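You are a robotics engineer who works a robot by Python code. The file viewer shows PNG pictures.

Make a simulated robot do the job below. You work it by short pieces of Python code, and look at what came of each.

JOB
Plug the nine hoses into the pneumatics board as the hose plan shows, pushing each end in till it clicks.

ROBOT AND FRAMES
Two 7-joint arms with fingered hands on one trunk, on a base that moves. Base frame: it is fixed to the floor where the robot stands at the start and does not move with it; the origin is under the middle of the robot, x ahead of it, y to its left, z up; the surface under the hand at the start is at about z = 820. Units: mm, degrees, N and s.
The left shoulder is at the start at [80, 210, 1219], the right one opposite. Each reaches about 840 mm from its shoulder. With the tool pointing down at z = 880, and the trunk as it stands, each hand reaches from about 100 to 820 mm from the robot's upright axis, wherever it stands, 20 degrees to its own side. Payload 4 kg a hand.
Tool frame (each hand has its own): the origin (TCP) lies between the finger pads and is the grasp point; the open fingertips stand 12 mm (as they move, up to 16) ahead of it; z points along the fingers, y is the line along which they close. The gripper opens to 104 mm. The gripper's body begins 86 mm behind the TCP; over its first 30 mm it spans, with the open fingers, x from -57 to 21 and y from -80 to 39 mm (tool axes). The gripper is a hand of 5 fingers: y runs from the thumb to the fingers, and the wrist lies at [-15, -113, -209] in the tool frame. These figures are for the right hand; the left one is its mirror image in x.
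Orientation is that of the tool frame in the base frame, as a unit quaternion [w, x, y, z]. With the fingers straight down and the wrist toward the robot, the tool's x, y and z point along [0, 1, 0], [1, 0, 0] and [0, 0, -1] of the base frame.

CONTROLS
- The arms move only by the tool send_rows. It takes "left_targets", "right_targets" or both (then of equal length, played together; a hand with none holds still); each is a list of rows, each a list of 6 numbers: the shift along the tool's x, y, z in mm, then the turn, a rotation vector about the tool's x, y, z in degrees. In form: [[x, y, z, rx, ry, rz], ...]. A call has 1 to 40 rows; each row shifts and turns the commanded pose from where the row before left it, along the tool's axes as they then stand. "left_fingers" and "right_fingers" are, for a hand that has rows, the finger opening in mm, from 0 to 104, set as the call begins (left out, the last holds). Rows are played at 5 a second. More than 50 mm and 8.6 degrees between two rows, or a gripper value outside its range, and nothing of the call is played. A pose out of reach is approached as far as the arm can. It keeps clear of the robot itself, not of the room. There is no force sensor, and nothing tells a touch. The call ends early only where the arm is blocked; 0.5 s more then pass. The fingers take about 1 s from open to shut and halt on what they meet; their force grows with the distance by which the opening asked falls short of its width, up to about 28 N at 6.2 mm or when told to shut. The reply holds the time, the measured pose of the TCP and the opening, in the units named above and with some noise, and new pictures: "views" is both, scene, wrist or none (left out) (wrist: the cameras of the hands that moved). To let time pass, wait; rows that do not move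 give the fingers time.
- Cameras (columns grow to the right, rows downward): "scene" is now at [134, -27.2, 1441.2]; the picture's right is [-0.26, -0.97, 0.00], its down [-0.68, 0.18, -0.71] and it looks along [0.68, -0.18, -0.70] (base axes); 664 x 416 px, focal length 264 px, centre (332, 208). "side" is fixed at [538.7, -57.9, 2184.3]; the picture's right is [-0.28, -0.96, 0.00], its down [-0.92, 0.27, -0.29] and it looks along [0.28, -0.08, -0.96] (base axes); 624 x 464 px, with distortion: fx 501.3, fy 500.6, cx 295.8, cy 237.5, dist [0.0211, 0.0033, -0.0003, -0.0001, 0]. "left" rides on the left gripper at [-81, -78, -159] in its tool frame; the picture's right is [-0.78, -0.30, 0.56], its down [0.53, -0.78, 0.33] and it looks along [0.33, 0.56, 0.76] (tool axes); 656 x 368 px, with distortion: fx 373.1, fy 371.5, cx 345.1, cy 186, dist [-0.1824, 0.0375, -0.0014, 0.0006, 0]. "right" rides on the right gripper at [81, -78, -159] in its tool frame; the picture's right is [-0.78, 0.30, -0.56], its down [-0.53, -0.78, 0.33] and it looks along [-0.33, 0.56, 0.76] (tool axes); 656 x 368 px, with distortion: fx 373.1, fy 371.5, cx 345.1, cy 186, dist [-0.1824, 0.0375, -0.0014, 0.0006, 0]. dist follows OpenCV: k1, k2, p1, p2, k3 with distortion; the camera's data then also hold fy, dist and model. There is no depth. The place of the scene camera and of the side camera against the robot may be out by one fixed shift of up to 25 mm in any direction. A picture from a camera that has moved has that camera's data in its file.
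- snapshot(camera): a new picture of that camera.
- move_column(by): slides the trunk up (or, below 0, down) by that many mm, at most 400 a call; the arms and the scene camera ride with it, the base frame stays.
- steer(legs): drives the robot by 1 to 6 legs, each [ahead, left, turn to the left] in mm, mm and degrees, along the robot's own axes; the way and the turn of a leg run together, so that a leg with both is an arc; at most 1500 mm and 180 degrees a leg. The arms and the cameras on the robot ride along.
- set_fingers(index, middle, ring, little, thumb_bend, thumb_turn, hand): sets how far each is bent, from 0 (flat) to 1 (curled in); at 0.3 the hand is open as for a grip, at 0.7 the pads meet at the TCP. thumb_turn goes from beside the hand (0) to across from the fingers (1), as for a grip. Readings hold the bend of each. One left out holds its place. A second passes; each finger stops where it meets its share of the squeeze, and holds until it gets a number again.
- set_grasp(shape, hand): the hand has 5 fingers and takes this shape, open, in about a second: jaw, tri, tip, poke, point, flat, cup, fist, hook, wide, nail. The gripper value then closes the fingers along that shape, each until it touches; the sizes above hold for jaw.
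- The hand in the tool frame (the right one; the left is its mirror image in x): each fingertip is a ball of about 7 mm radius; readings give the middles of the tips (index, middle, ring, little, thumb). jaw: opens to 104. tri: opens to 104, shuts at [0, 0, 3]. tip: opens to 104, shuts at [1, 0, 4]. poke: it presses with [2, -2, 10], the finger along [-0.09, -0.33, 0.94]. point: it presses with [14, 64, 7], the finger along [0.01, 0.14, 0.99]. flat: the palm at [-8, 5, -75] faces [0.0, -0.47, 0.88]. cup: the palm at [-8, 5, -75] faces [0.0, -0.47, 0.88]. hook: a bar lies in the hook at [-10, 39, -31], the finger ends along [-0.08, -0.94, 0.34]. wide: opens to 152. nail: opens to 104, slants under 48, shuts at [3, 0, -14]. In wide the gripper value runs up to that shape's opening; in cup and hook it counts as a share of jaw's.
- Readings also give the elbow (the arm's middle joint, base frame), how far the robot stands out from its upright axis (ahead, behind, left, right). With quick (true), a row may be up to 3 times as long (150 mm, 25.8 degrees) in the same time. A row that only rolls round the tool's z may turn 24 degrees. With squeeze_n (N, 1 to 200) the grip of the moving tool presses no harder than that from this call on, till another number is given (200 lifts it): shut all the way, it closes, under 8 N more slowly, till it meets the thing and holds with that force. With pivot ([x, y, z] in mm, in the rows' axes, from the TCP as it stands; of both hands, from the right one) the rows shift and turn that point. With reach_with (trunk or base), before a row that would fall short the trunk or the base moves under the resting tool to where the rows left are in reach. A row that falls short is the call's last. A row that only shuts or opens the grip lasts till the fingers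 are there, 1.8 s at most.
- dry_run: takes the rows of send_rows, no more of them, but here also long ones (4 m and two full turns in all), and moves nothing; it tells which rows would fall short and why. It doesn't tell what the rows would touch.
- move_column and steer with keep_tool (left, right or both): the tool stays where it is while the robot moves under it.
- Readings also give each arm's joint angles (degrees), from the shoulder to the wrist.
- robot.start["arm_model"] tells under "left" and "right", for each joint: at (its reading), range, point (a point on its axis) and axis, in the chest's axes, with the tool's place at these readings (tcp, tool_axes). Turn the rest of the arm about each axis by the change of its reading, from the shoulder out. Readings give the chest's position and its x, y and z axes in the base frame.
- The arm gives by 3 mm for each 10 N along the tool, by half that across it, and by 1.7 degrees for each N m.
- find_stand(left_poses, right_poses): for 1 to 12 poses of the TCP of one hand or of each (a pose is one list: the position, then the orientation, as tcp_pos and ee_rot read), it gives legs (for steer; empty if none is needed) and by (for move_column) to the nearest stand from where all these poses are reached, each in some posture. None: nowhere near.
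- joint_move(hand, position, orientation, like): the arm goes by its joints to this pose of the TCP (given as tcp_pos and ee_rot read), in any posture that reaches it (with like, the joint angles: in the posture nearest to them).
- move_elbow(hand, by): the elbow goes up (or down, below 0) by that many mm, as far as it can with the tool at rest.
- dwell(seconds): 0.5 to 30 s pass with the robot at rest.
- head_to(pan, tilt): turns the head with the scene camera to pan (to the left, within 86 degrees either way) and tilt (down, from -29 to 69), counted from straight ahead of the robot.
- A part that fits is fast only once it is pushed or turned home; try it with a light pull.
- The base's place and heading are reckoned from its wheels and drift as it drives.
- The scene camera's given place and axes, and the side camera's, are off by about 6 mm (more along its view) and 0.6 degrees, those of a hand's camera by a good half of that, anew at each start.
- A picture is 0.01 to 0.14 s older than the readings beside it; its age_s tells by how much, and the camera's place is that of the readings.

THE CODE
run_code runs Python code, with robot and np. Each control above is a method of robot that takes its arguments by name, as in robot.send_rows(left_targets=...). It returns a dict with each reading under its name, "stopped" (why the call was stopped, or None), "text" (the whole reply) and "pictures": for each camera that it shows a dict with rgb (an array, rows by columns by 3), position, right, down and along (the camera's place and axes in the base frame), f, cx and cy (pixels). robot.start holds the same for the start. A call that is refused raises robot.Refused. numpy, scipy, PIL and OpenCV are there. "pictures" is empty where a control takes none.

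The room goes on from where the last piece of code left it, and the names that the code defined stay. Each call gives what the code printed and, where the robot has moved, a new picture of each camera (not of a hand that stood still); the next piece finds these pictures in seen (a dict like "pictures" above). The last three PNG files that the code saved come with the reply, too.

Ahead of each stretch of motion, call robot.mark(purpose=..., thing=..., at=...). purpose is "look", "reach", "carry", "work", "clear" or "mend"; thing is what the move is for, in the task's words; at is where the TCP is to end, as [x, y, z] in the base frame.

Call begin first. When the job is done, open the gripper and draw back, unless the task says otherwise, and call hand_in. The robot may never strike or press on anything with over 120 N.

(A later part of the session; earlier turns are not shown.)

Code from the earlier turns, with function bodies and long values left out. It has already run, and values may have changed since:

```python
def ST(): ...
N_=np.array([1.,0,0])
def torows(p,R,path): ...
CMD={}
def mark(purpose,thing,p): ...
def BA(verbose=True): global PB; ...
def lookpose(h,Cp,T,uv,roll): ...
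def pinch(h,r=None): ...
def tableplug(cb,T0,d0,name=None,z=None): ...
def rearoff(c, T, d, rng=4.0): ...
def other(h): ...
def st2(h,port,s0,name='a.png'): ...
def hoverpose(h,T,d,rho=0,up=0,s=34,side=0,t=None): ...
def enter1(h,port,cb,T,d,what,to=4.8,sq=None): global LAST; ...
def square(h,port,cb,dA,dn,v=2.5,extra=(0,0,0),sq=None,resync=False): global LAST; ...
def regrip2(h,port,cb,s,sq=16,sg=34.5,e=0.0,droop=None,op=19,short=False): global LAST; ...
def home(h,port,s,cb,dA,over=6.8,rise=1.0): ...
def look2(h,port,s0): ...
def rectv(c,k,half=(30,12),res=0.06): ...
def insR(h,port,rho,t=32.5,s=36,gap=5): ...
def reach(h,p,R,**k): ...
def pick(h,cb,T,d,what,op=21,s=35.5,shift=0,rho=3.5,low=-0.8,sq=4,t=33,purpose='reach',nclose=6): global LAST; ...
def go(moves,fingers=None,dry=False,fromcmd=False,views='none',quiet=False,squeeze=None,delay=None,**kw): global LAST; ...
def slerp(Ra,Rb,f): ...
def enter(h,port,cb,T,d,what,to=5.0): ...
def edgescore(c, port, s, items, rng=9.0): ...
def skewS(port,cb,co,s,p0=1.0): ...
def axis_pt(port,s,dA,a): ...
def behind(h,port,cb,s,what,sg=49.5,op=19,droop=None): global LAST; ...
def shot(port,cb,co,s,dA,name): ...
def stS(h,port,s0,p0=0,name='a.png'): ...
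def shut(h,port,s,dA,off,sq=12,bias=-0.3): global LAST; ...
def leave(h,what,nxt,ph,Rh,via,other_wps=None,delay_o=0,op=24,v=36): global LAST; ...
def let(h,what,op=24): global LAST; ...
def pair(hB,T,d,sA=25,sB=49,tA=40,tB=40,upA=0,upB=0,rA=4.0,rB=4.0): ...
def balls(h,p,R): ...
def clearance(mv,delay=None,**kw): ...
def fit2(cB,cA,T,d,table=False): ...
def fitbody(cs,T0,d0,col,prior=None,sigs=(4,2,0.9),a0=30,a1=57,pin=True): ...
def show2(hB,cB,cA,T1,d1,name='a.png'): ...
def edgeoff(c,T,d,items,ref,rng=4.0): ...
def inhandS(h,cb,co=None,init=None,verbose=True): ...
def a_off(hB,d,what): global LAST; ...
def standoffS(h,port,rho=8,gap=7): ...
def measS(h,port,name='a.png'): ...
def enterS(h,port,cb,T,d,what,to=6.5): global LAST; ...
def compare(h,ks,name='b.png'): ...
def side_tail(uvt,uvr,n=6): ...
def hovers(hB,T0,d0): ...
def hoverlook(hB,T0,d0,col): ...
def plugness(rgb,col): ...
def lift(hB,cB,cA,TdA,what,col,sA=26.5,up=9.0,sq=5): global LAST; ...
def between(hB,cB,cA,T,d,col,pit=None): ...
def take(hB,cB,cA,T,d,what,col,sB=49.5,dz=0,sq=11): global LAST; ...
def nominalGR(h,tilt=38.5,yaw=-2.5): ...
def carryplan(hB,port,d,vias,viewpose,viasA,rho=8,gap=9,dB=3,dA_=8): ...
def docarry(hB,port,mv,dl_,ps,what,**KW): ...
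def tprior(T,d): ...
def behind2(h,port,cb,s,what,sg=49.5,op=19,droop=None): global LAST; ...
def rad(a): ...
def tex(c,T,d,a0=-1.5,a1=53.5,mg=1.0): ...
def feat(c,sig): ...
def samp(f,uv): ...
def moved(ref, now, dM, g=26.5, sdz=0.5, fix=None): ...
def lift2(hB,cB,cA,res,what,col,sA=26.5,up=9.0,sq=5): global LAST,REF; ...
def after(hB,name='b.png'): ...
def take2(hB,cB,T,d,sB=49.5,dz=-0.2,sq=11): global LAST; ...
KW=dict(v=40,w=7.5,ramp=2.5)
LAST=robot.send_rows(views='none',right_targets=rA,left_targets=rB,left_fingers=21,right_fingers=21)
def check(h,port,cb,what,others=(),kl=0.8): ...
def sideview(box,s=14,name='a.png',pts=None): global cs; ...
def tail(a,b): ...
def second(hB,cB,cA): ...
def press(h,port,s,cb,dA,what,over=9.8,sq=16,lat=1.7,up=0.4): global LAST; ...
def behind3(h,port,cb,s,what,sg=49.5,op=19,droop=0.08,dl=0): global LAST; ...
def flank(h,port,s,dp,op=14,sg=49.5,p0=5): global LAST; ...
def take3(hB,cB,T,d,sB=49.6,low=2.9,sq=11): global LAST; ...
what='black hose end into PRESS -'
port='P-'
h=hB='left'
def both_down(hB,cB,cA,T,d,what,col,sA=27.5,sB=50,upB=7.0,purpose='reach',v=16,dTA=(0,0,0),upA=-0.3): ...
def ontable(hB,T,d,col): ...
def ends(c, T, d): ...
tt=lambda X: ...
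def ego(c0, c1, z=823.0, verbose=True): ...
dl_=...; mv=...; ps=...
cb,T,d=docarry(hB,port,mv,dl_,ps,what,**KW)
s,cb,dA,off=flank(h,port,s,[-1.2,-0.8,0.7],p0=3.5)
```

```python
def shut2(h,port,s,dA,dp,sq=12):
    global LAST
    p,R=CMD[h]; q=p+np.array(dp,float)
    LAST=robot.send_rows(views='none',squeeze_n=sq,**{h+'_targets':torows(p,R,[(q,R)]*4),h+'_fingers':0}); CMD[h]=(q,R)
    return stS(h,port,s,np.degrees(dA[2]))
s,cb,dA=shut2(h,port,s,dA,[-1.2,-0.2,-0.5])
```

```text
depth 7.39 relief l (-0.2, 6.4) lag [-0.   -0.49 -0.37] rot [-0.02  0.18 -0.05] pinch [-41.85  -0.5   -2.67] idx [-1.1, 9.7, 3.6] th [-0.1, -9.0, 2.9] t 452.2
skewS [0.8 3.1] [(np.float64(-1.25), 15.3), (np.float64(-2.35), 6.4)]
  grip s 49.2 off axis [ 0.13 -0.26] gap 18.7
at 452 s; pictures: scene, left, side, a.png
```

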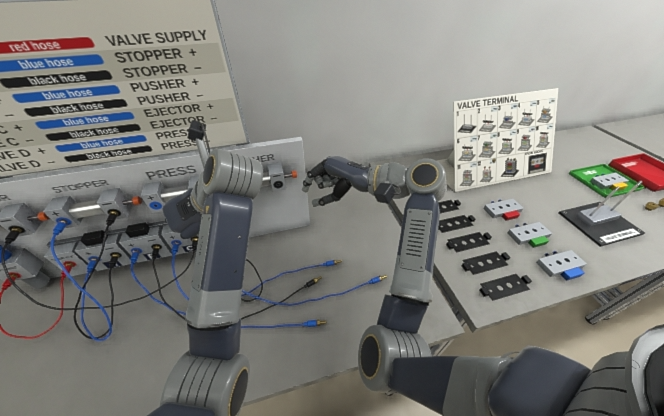

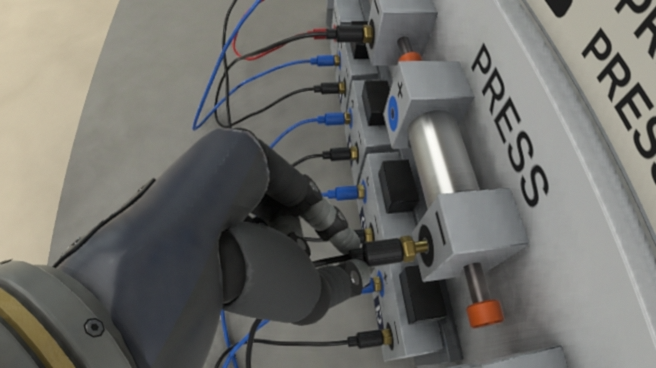

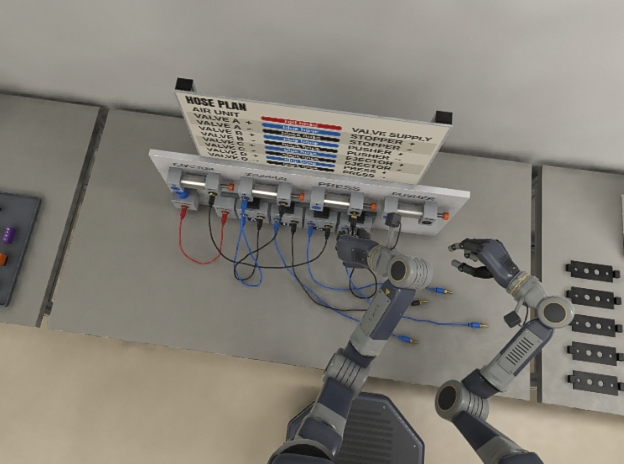

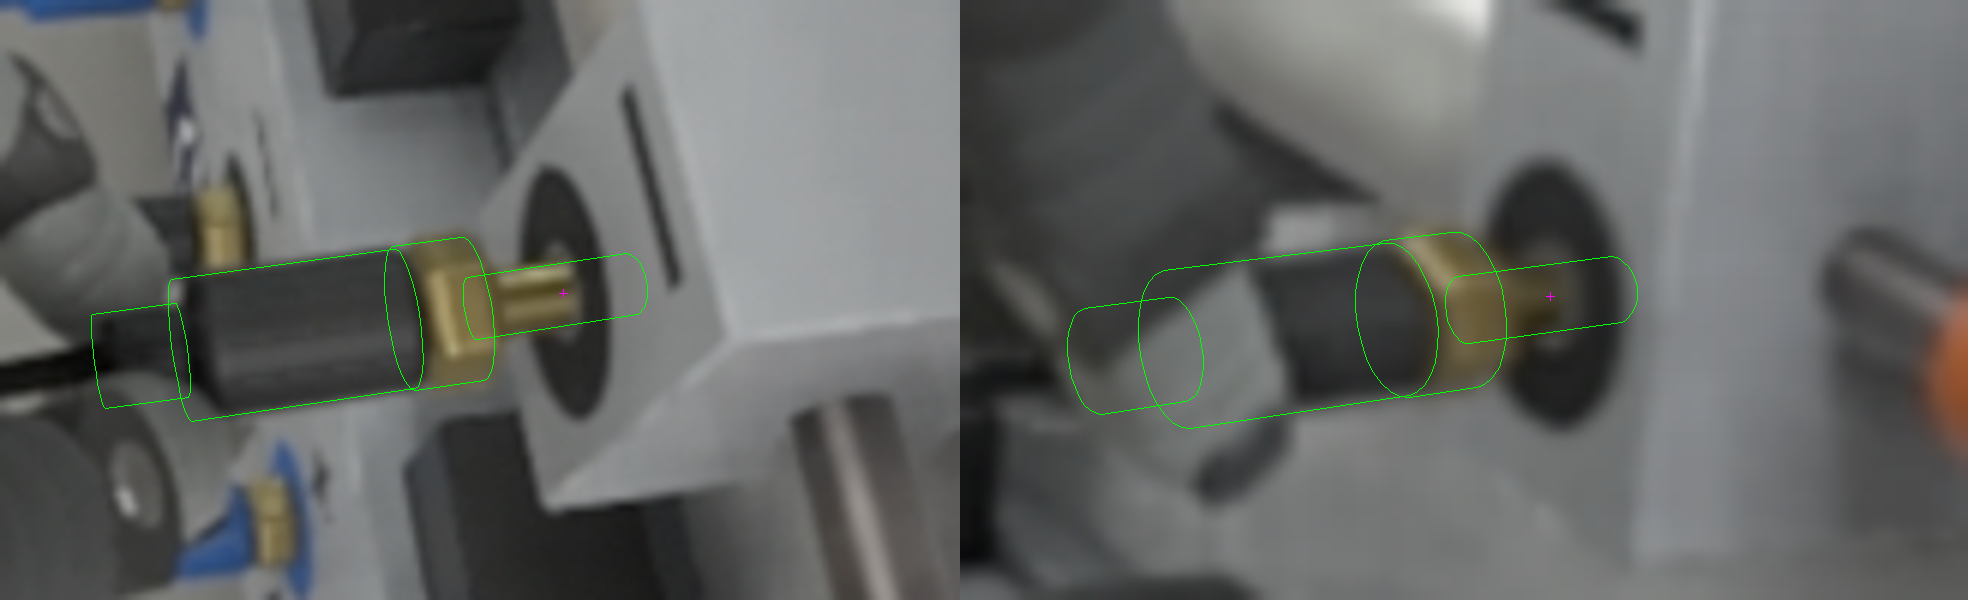

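```python
s,cb,dA=press(h,port,s,cb,dA,what,lat=2.4,up=0.4)
```

```text
depth 15.65 relief l (1.9, 7.0) lag [-7.75  1.08 -0.78] rot [-0.12  0.54  0.63] pinch [-31.47   0.69  -1.62] idx [-1.2, 10.0, 4.1] th [4.1, -5.6, 1.9] t 454.2
skewS [-2.  -0.3] [(np.float64(1.35), 20.8), (np.float64(0.7), 7.7)]
  grip s 47.1 off axis [-0.66 -1.85] gap 16.6
  rear [14.0, 16.2]
at 454 s; pictures: scene, left, side, a.png
```

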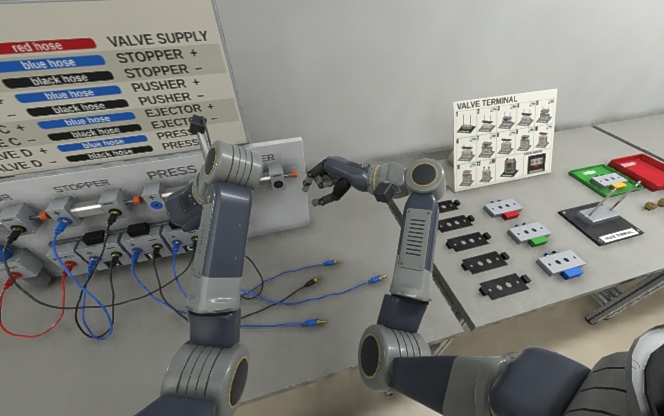

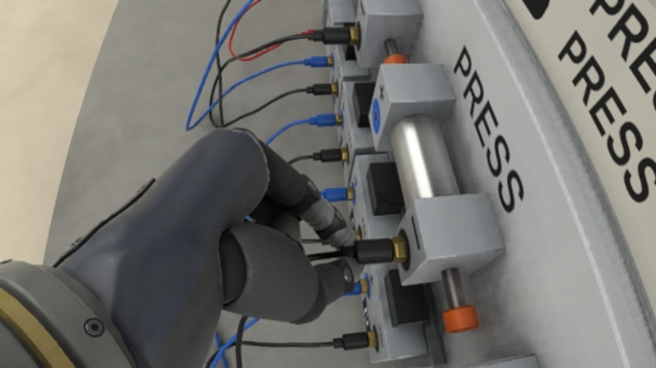

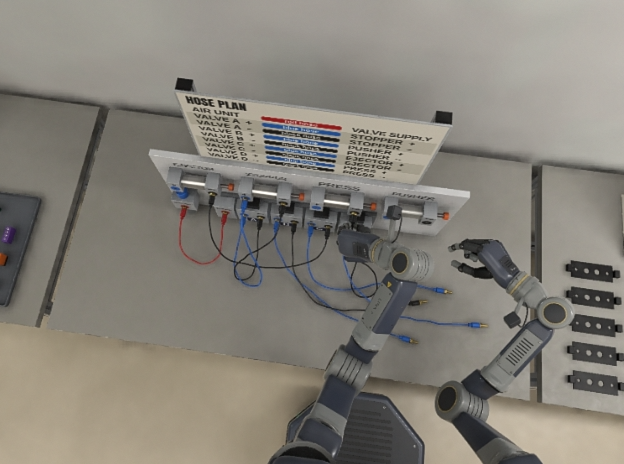

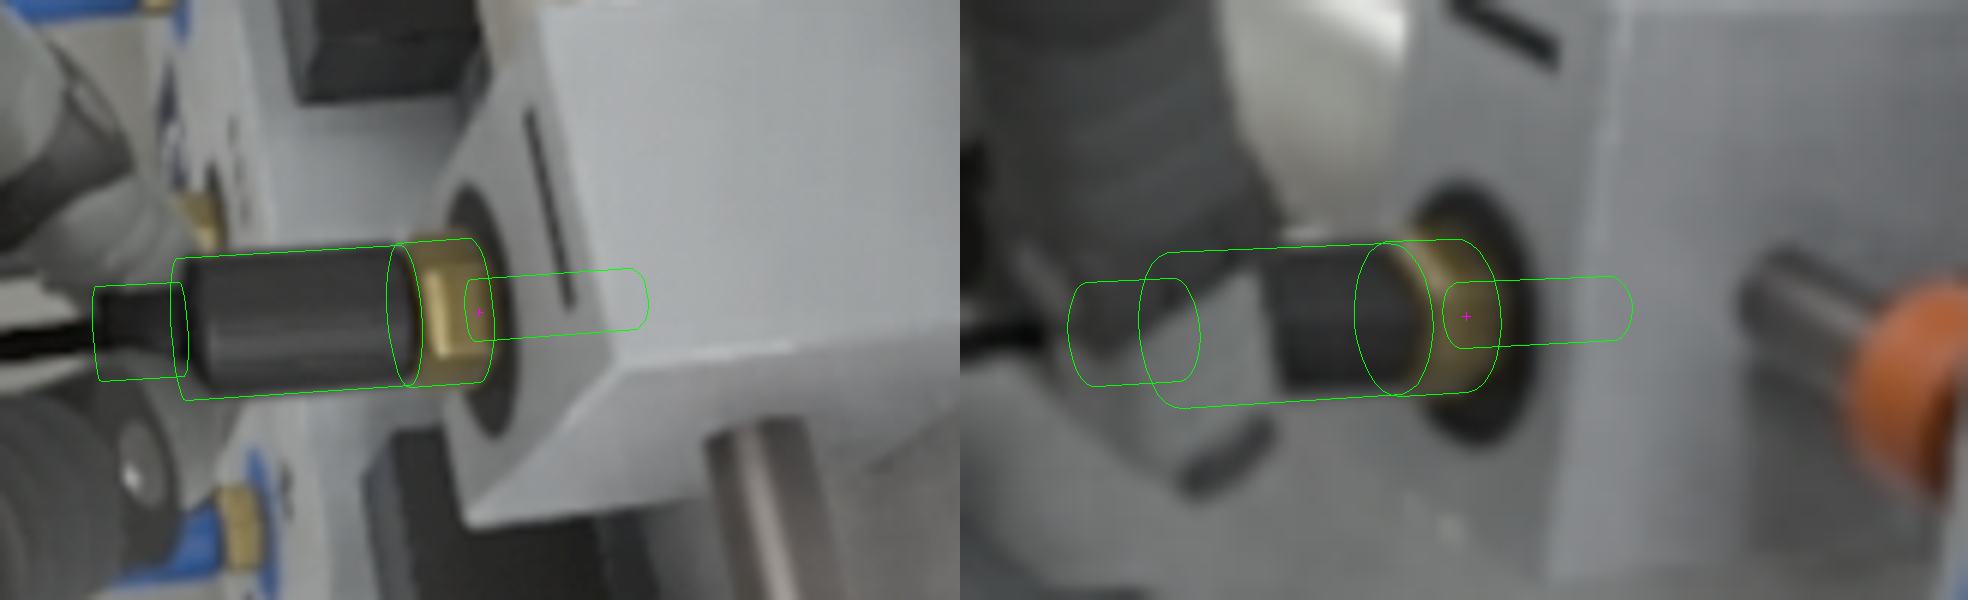

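```python
s,cb=check(h,port,cb,what,['S-','D-'],kl=0.8)
sideview((330,265,510,360),s=10.5)
```

```text
depth 15.57 relief l (1.8, 6.7) lag [ 3.42 -0.13 -0.96] rot [-0.17 -0.14  0.11] pinch [-32.67   0.1   -1.5 ] idx [-1.2, 10.0, 4.1] th [2.1, -6.5, 1.9] t 455.1
   P- 15.58 [12.2, 16.0]
   S- 15.15 [15.9, 15.6]
   D- 15.77 [15.5, 15.9]
at 455 s; pictures: scene, side, b.png, a.png
```

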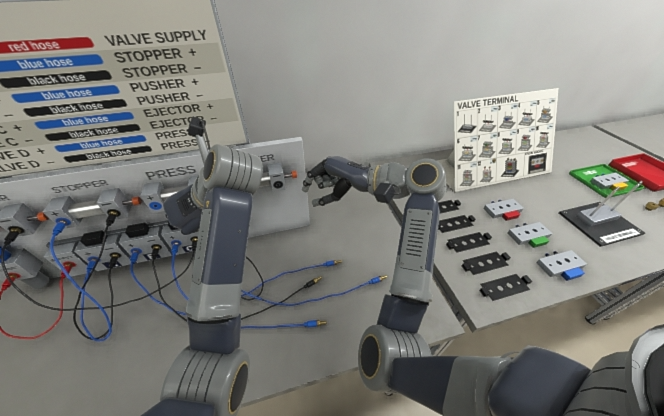

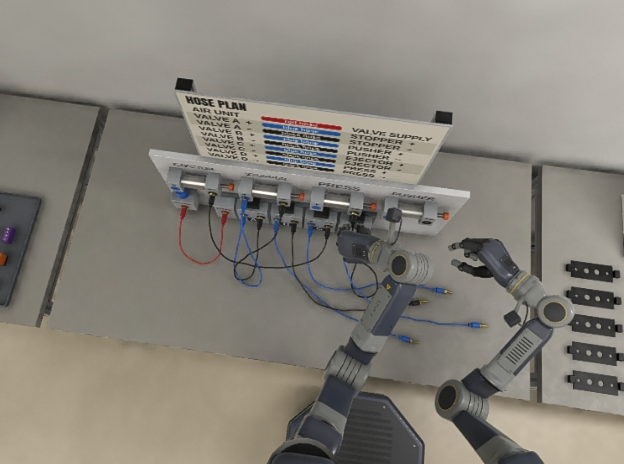

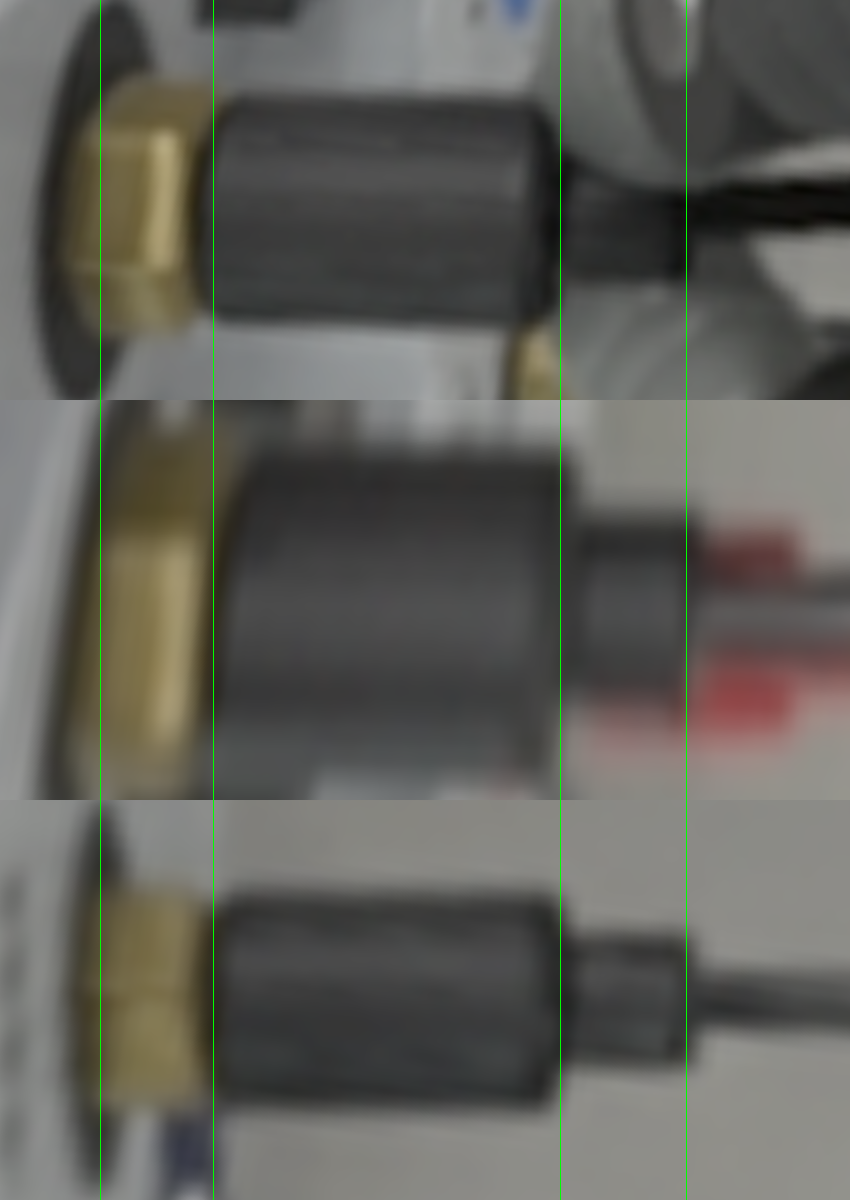

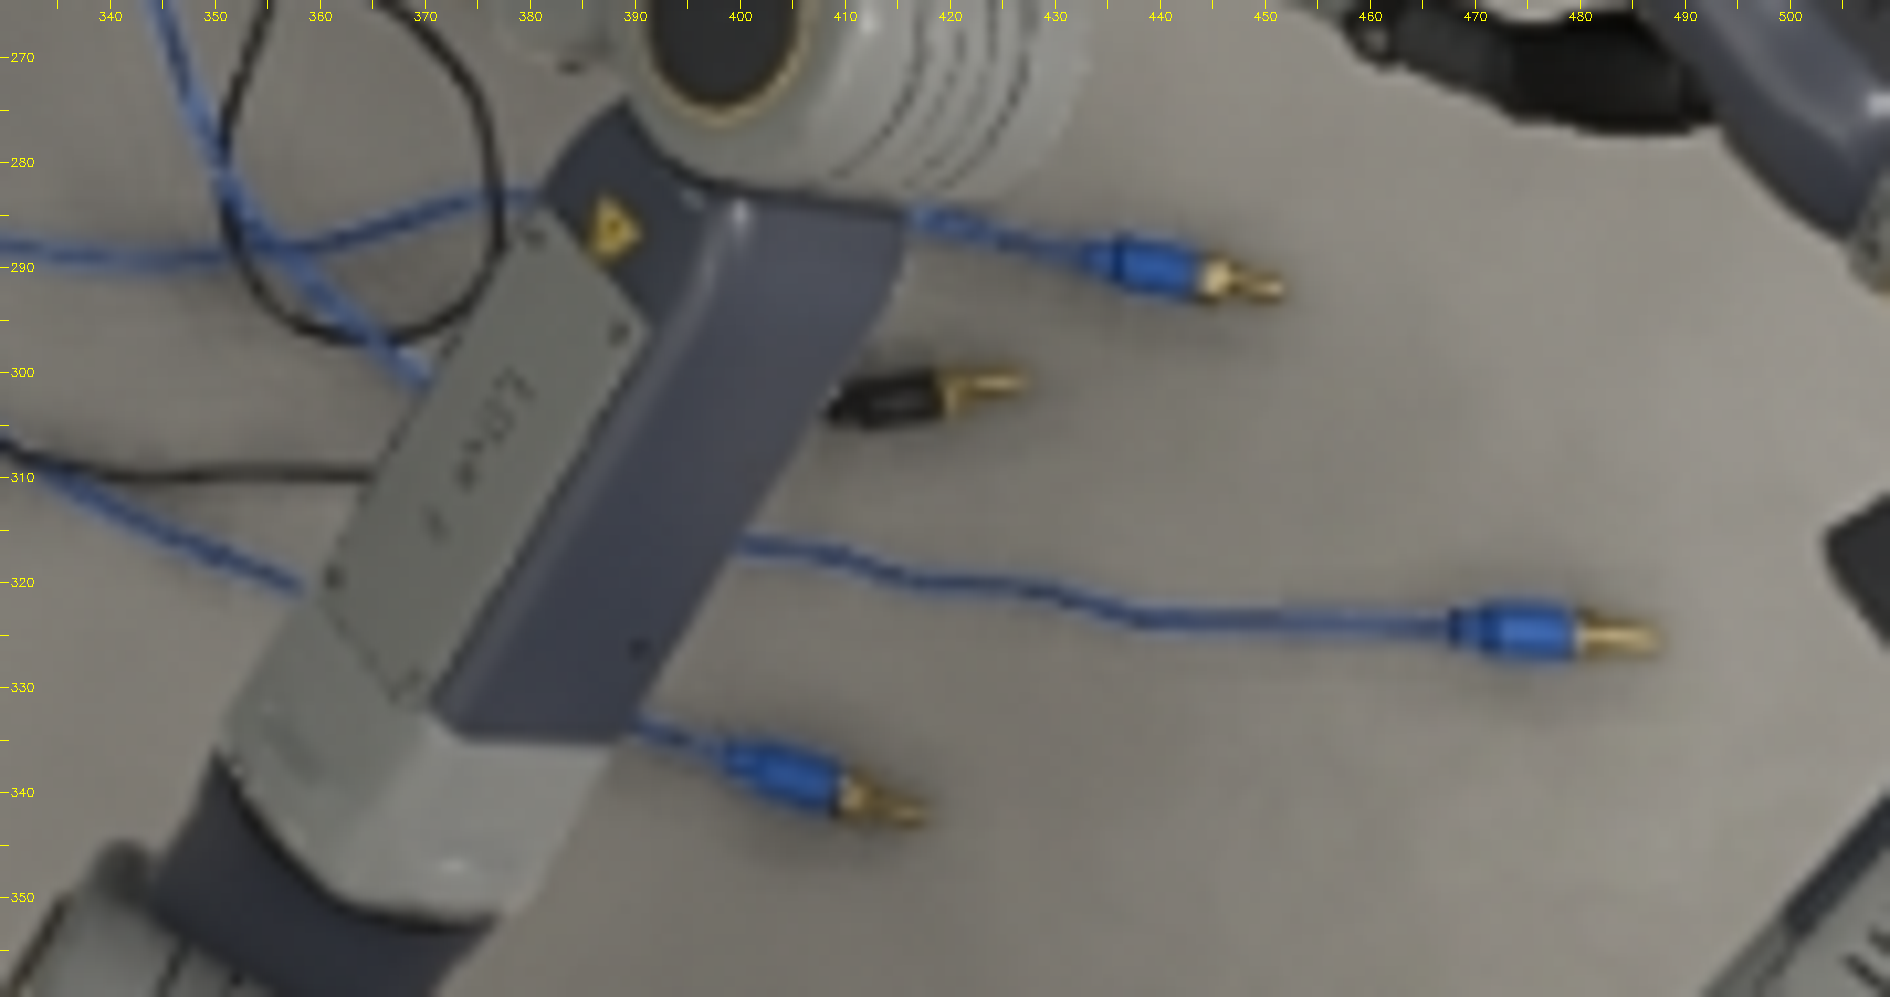

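```python
def second(hB,cB,cA):
    hA=other(hB); MA=cA['p']+cA['R']@pinch(hA)[0]; dM=np.r_[(MA-REF['C0'])[:2],(MA-REF['M0'])[2]]; MB=cB['p']+cB['R']@pinch(hB)[0]
    out,x,cost=moved(REF['ref'][:1],[cB],dM,sdz=0.05); print('B only',x,round(cost),out[0][0]-49.5*out[0][1]-MB); return out[0]
T0,d0=tail((488.2,325.5),(467.5,324.3)); T0=T0-1.5*d0+[-2,0,0]
hB='left'; (hA_,RA),(hB_,RB)=hovers(hB,T0,d0); hA_=hA_+[0,0,-6]; hB_=hB_+[0,0,-3]
port='P-'; let('left',what,op=21)
p,R=CMD['left']; pR,RR_=CMD['right']
mv={'right':[(np.array([815,-215,1000.]),slerp(RR_,RA,0.5)),(hA_+[8,0,30],RA),(hA_,RA)],
    'left':[(np.array([805,20,1055.]),slerp(R,RB,0.35)),(np.array([755,-140,950.]),slerp(R,RB,0.9)),(hB_+[0,28,16],RB),(hB_,RB)]}
for hh in mv: print(hh,[reach(hh,*w) for w in mv[hh]])
kw=dict(fromcmd=True,v=40,w=7.5); clearance(mv,v=40,w=7.5)
tx=go(mv,dry=True,**kw); assert tx.startswith('every row'),tx
what='blue hose end into PRESS +'; col='b'; port='P+'; h=hB='left'
mark('reach',what,hB_)
go(mv,quiet=True,fingers={'left':21,'right':21},**kw)
cB,cA,T,d=hoverlook(hB,T0,d0,col)
```

```text
[ 759.32 -303.98  827.7 ] -85.0 55.1
right [36, 22, 23]
left [26, 39, 54, 58]
rows 17 hand gap [152, 155, 163, 178, 199, 221, 237, 241, 242, 232, 212, 188, 161, 130, 95, 59, 36, 24] 
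  board gap [23, 28, 39, 57, 74, 90, 105, 121, 133, 135, 137, 140, 144, 145, 145, 145, 145, 145]
[ 758.79 -300.08  827.7 ] -85.3 {'rms': 0.079, 'nuis': array([-0.09, -0.16])} [] []
at 461 s; pictures: scene, right, left, side, a.png
```

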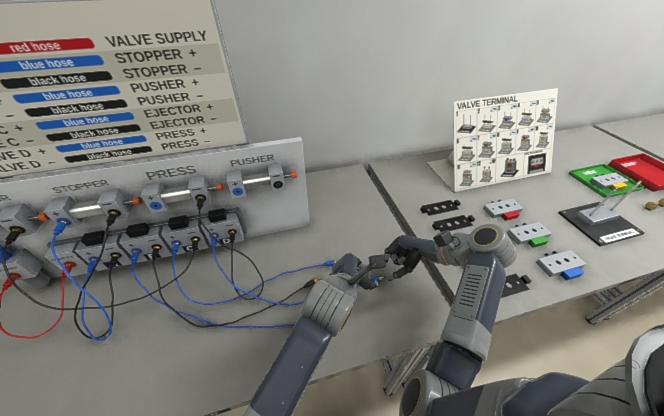

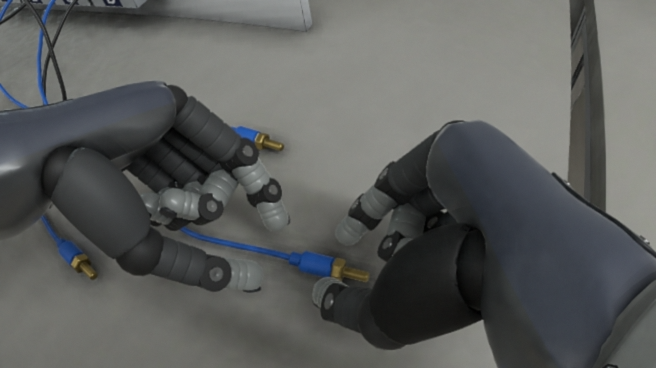

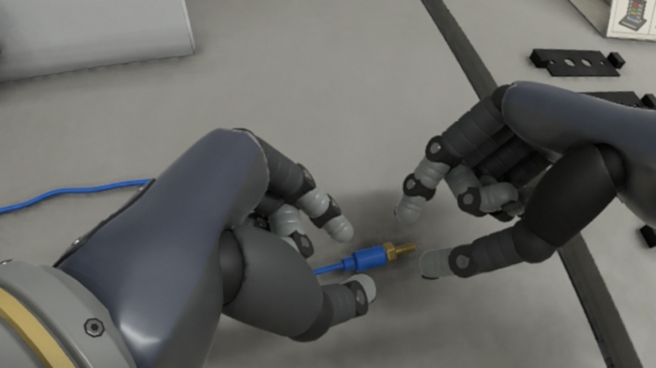

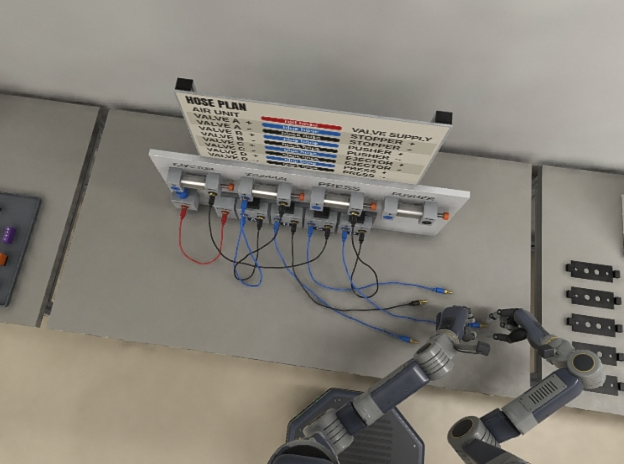

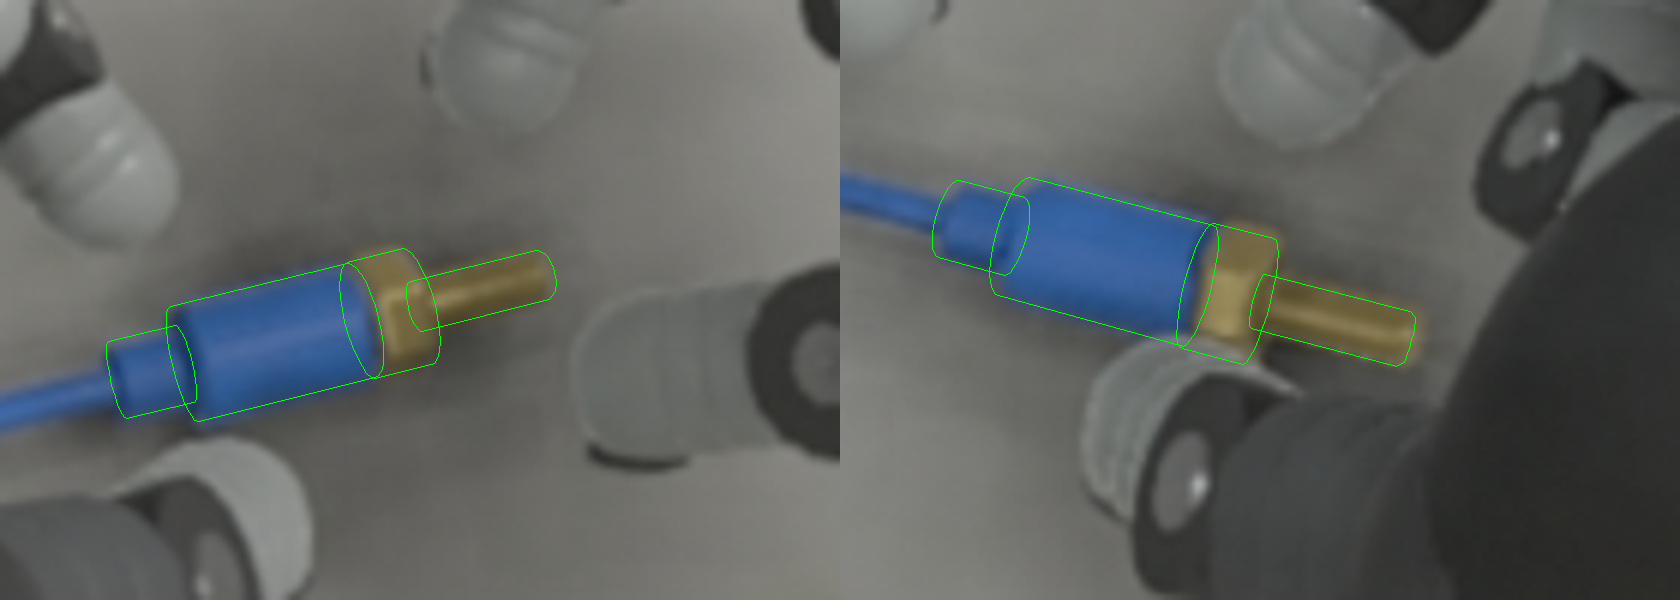

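```python
TA,dA0,iA=tableplug(cA,T,d); print(TA-T,iA)
cB,cA,res=both_down(hB,cB,cA,T,d,what,col,dTA=TA-T,upA=-0.5)
```

```text
[ 0.2  -1.55 -0.01] {'rms': 0.105, 'nuis': array([-0.66, -0.13])}
B [ 759.43 -302.14  827.69] -85.5 {'rms': 0.106, 'nuis': array([-0.41,  0.09])} s 50.5 off [-0.43 -0.05  8.18] lag [ 0.22 -1.87  1.69] []
A [ 759.18 -303.31  827.69] -85.4 {'rms': 0.129, 'nuis': array([-0.16, -0.19])} s 27.6 off [1.8  0.14 3.  ] lag [ 1.84 -1.99  2.97] []
at 462 s; pictures: scene, right, left, side, a.png
```

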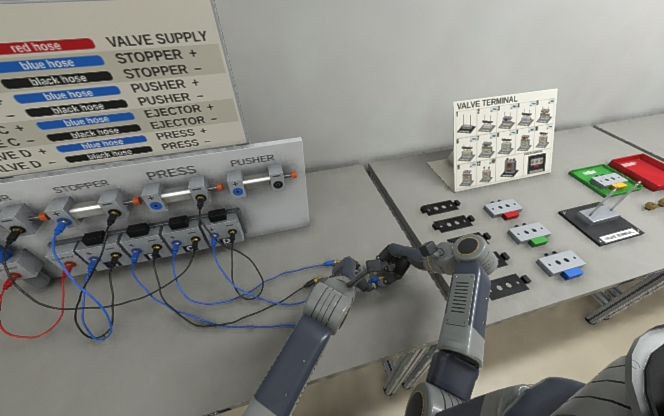

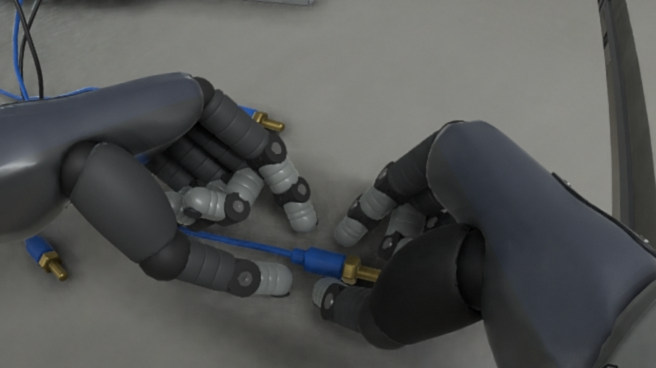

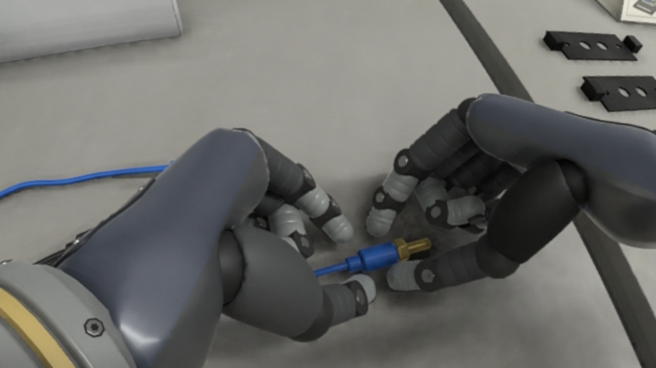

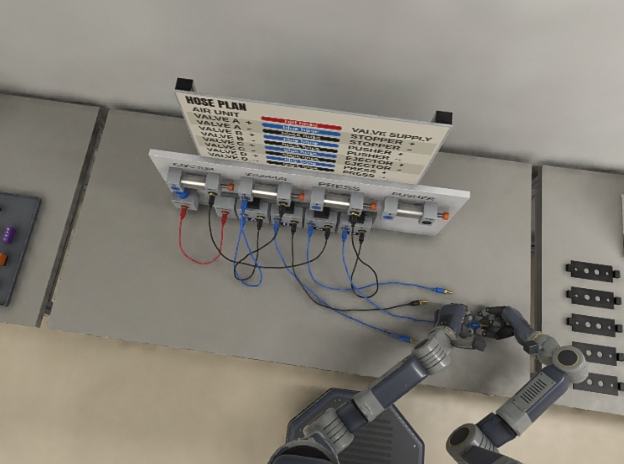

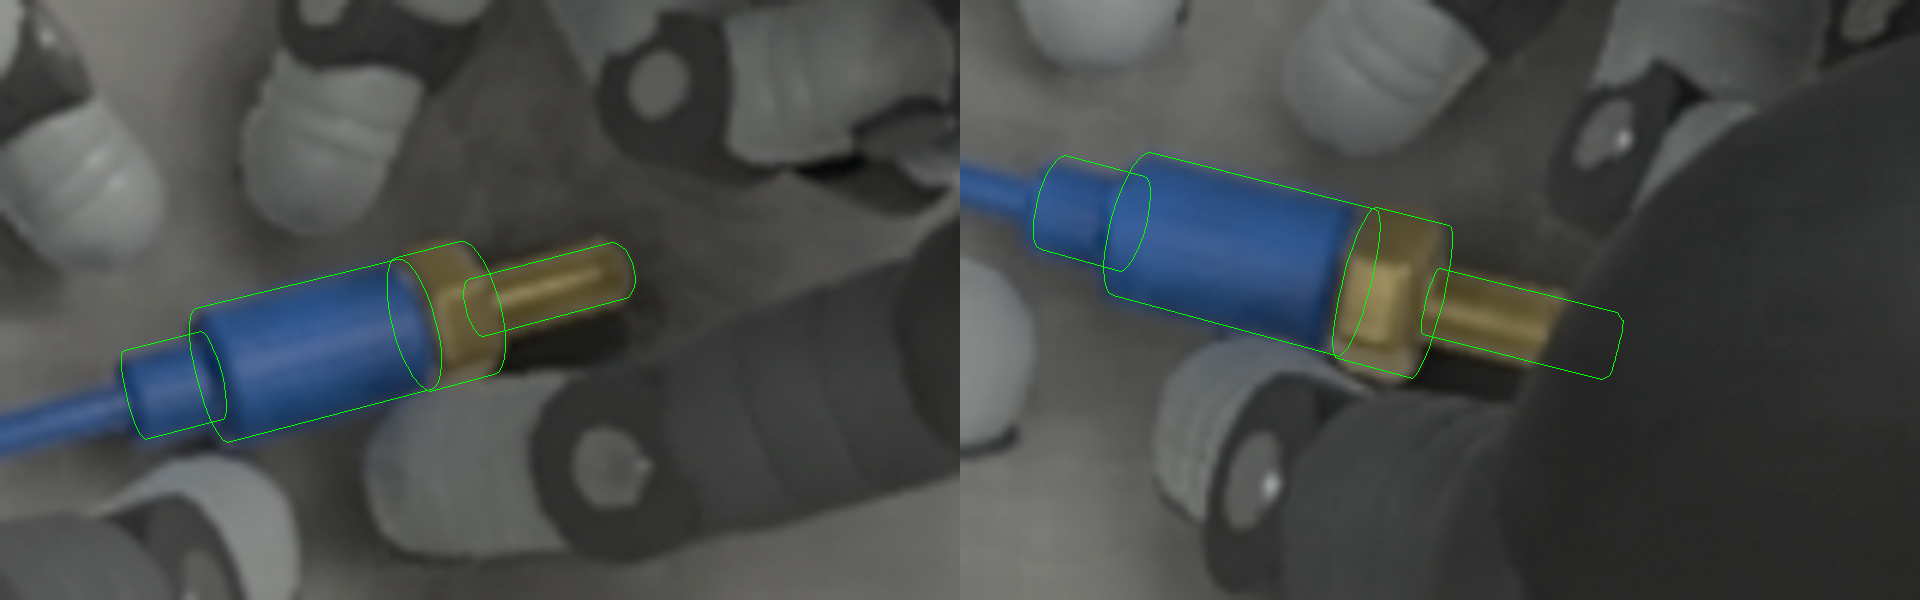

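```python
cB,cA,T,d=lift2(hB,cB,cA,res,what,col,sA=27.6,up=9.0); T,d=second(hB,cB,cA)
```

```text
A gap 23.3 t 464.7
pinch travel [ 0.85 -0.06  8.03] plug motion [1.03 0.61 7.63 2.02 0.31 0.98 0.95] cost 6905
B to go [ 0.15 -1.38 -0.66] B gap 36.1 lagB [ 0.81 -0.89  1.68]
B only [0.2  0.71 8.03 3.28 0.07 1.  ] 2671 [-1.18 -1.34 -0.17]
at 465 s; pictures: scene, right, side, b.png
```

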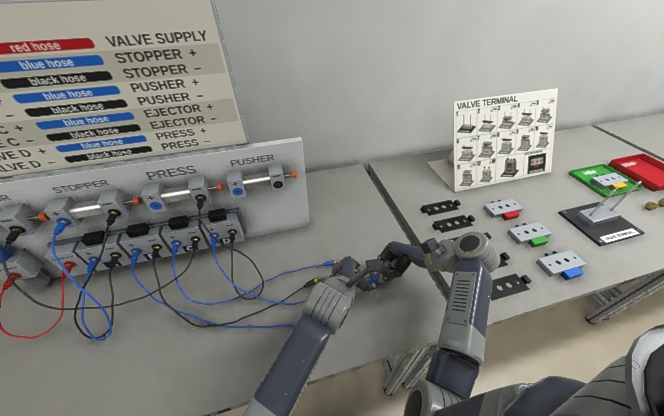

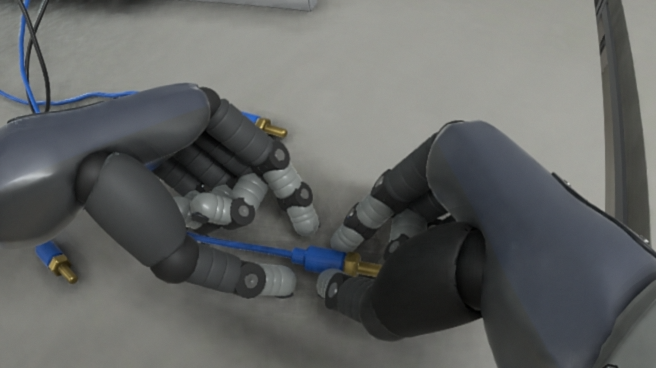

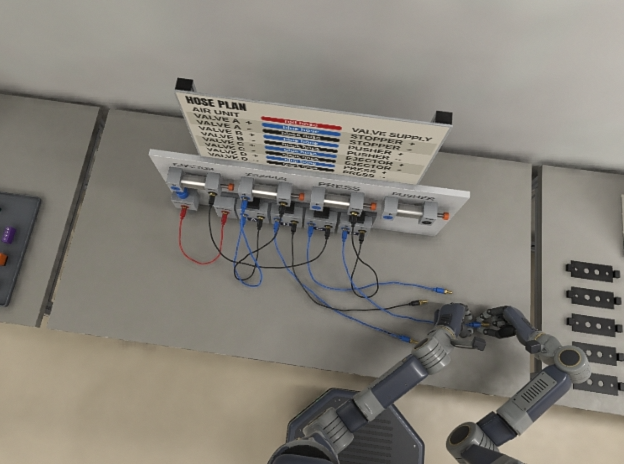

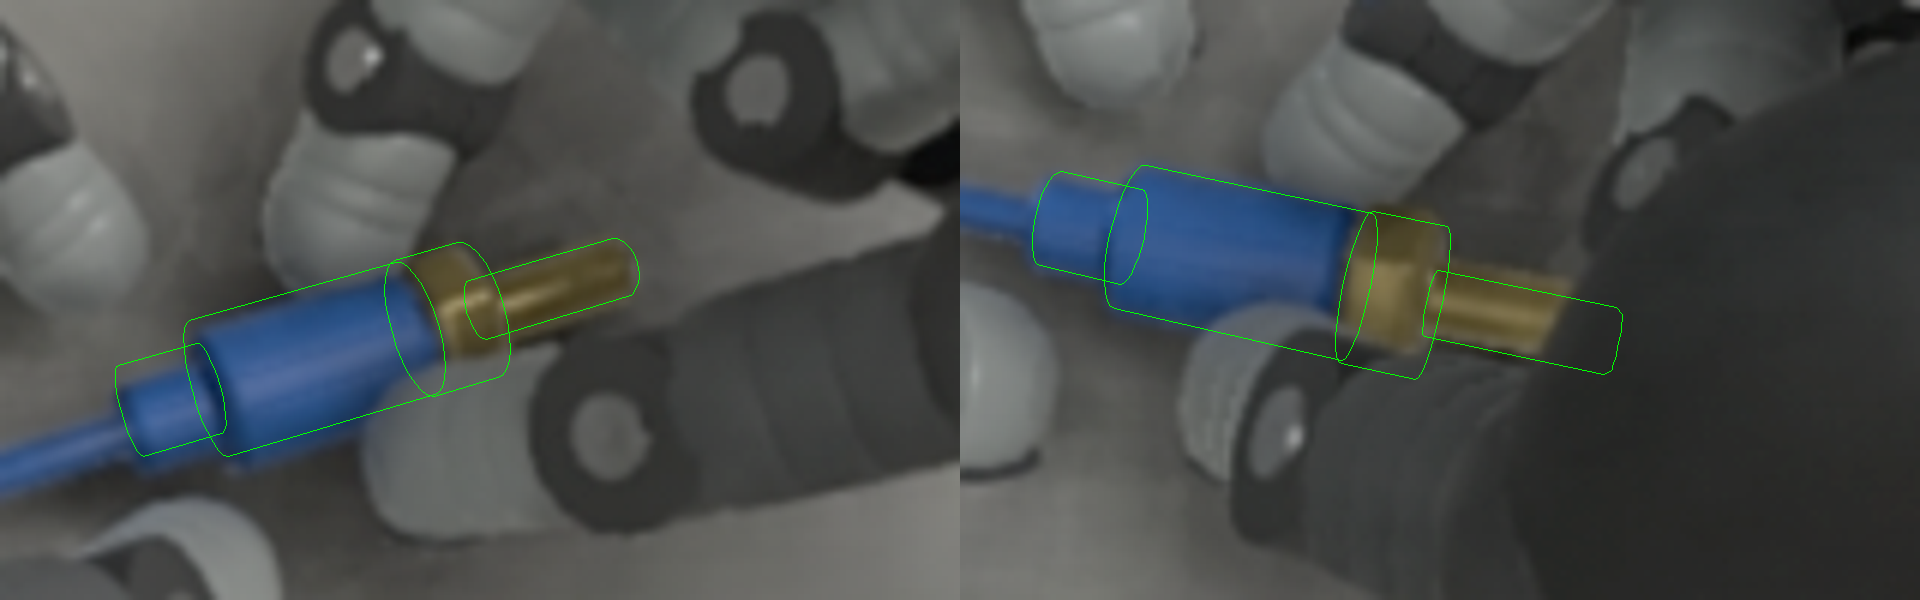

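```python
cB,cA,T,d=take3(hB,cB,T,d,low=2.6); second(hB,cB,cA)
view=lookpose('right',PB[port]+(-220,-320,125),PB[port]-25*N_,(190,130),10)
mv,dl_,ps=carryplan(hB,port,d,[((735,-130,925),0.2),((735,60,1005),0.6),((805,180,1042),0.95)],view,[((765,-250,965),0.35),((825,-125,1050),0.8)],rho=8,dB=2,dA_=6,gap=10)
clearance(mv,dl_,**KW); print(go(mv,fromcmd=True,delay=dl_,dry=True,**KW)[:200])
for hh in mv: print(hh,[reach(hh,*w) for w in mv[hh]])
```

```text
B to go [-1.2  -1.25 -0.17] command [-1.34 -1.39 -1.49]
[-0.8, 9.2, 3.9] [-0.8, -9.2, 3.1] 466.0
pinch travel [0.56 0.13 7.69] plug motion [ 0.76  0.45  7.64 -0.73  0.78  0.92  0.94] cost 7265
B to go [ 1.76  0.45 -0.14] B gap 18.4 lagB [ 0.85 -0.79  1.56]
B only [0.05 0.48 7.69 0.96 0.27 0.94] 3003 [0.38 0.43 0.11]
rows 20 hand gap [5, 5, 5, 8, 27, 58, 96, 132, 162, 186, 205, 221, 231, 234, 229, 215, 195, 176, 163, 156, 157] 
  board gap [139, 139, 139, 139, 139, 139, 139, 139, 139, 138, 133, 124, 112, 98, 84, 70, 53, 38, 28, 23, 23]
every row is in reach
left fingertips at the last pose, as now bent (base frame): [[903.0, -192.0, 1034.0], [863.0, -183.0, 1072.0], [845.0, -180.0, 1069.0], [832.0, -176.0, 1067.0], [895.0, -208.0, 1
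left [60, 37, 16, 32, 36, 36, 36]
right [24, 25, 42, 53]
at 466 s; pictures: scene, left, side, a.png
```

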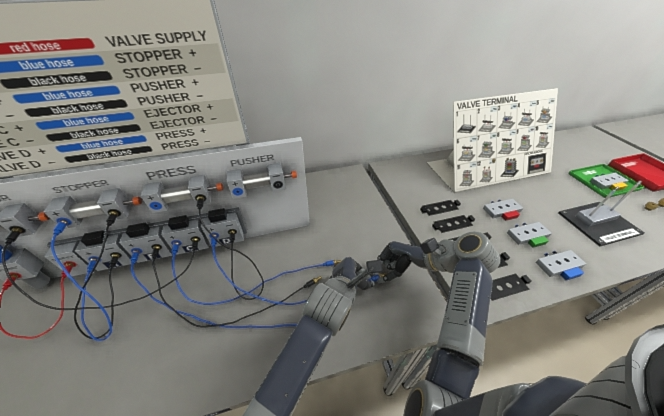

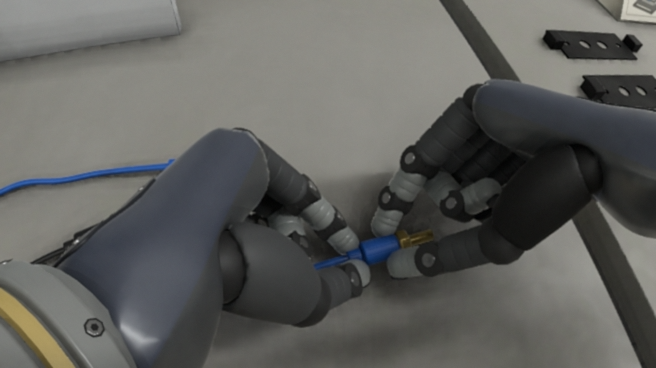

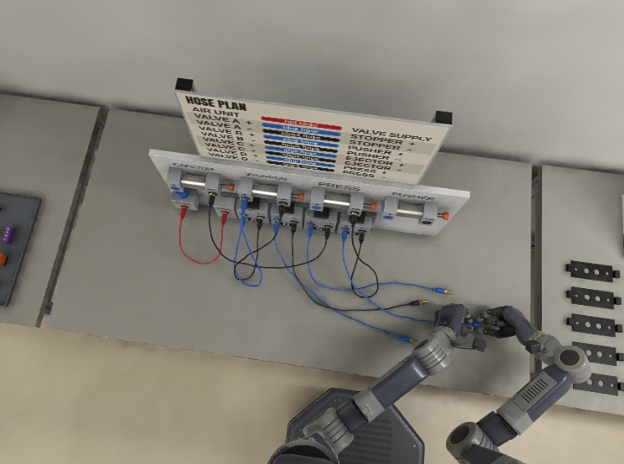

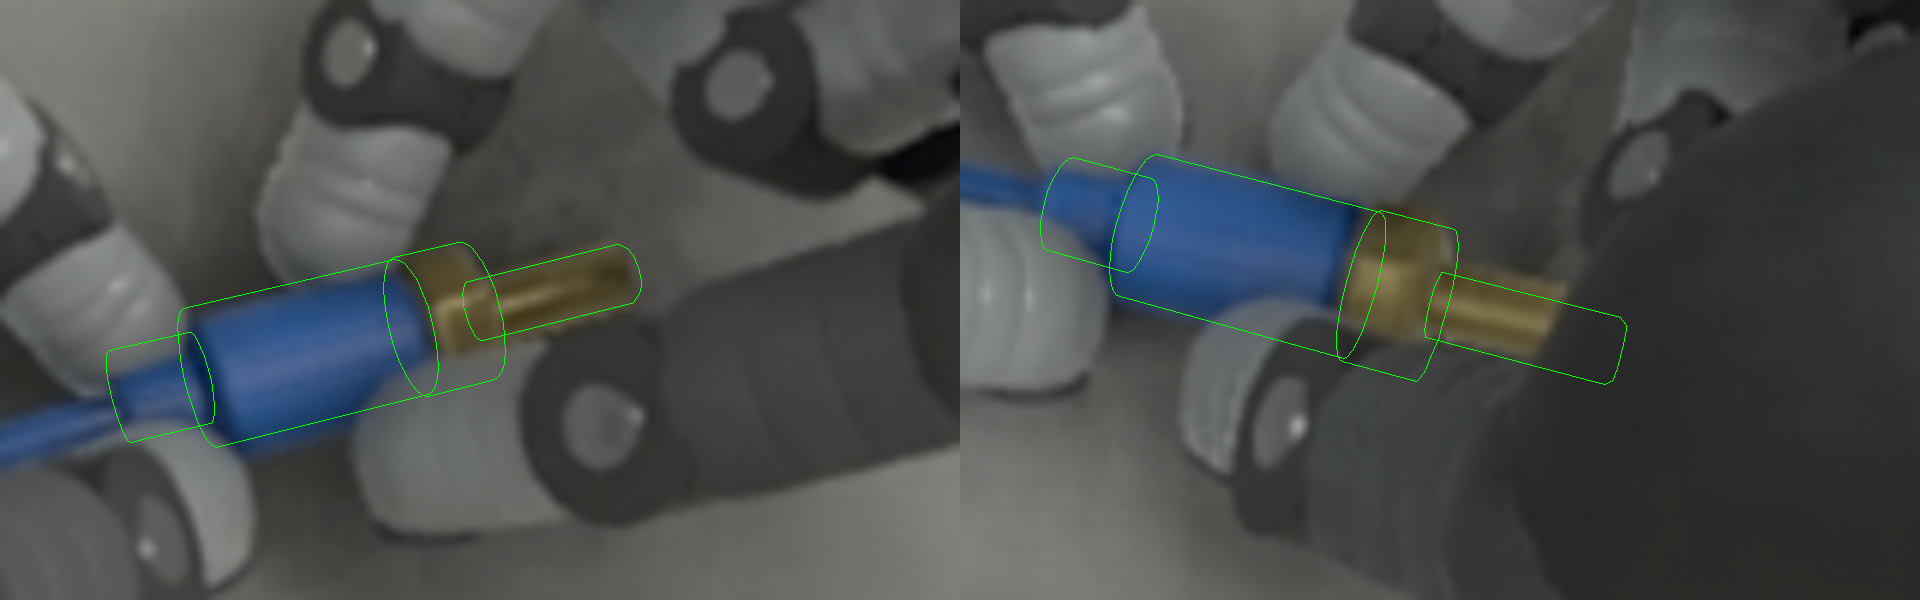

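```python
cb,T,d=docarry(hB,port,mv,dl_,ps,what,**KW)
```

```text
inhand tip [-35.15  -8.07  37.73] tilt 43.4 yaw -8.0 s 49.7 e 0.07 y -0.59 w 17.4 [0.0] [36.9] {'rms': 0.07, 'nuis': array([-0.44, -0.04])}
  inhand tip [-35.66  -8.23  37.76] tilt 40.5 yaw -9.3 s 50.0 e 2.23 y 0.52 w 17.4 [0.0, -0.1, -0.1, -0.0, 0.4, -0.0] [36.3, 18.3, 7.3] {'rms': 0.08, 'nuis': array([-0.29, -0.21])}
stereo [-8.3  -6.96 -3.74] [-7.  -0.6] ['S+', 'S-', 'P+', 'A-', 'B-', 'C-', 'SUP'] t 472.0
at 472 s; pictures: scene, right, left, side, a.png
```

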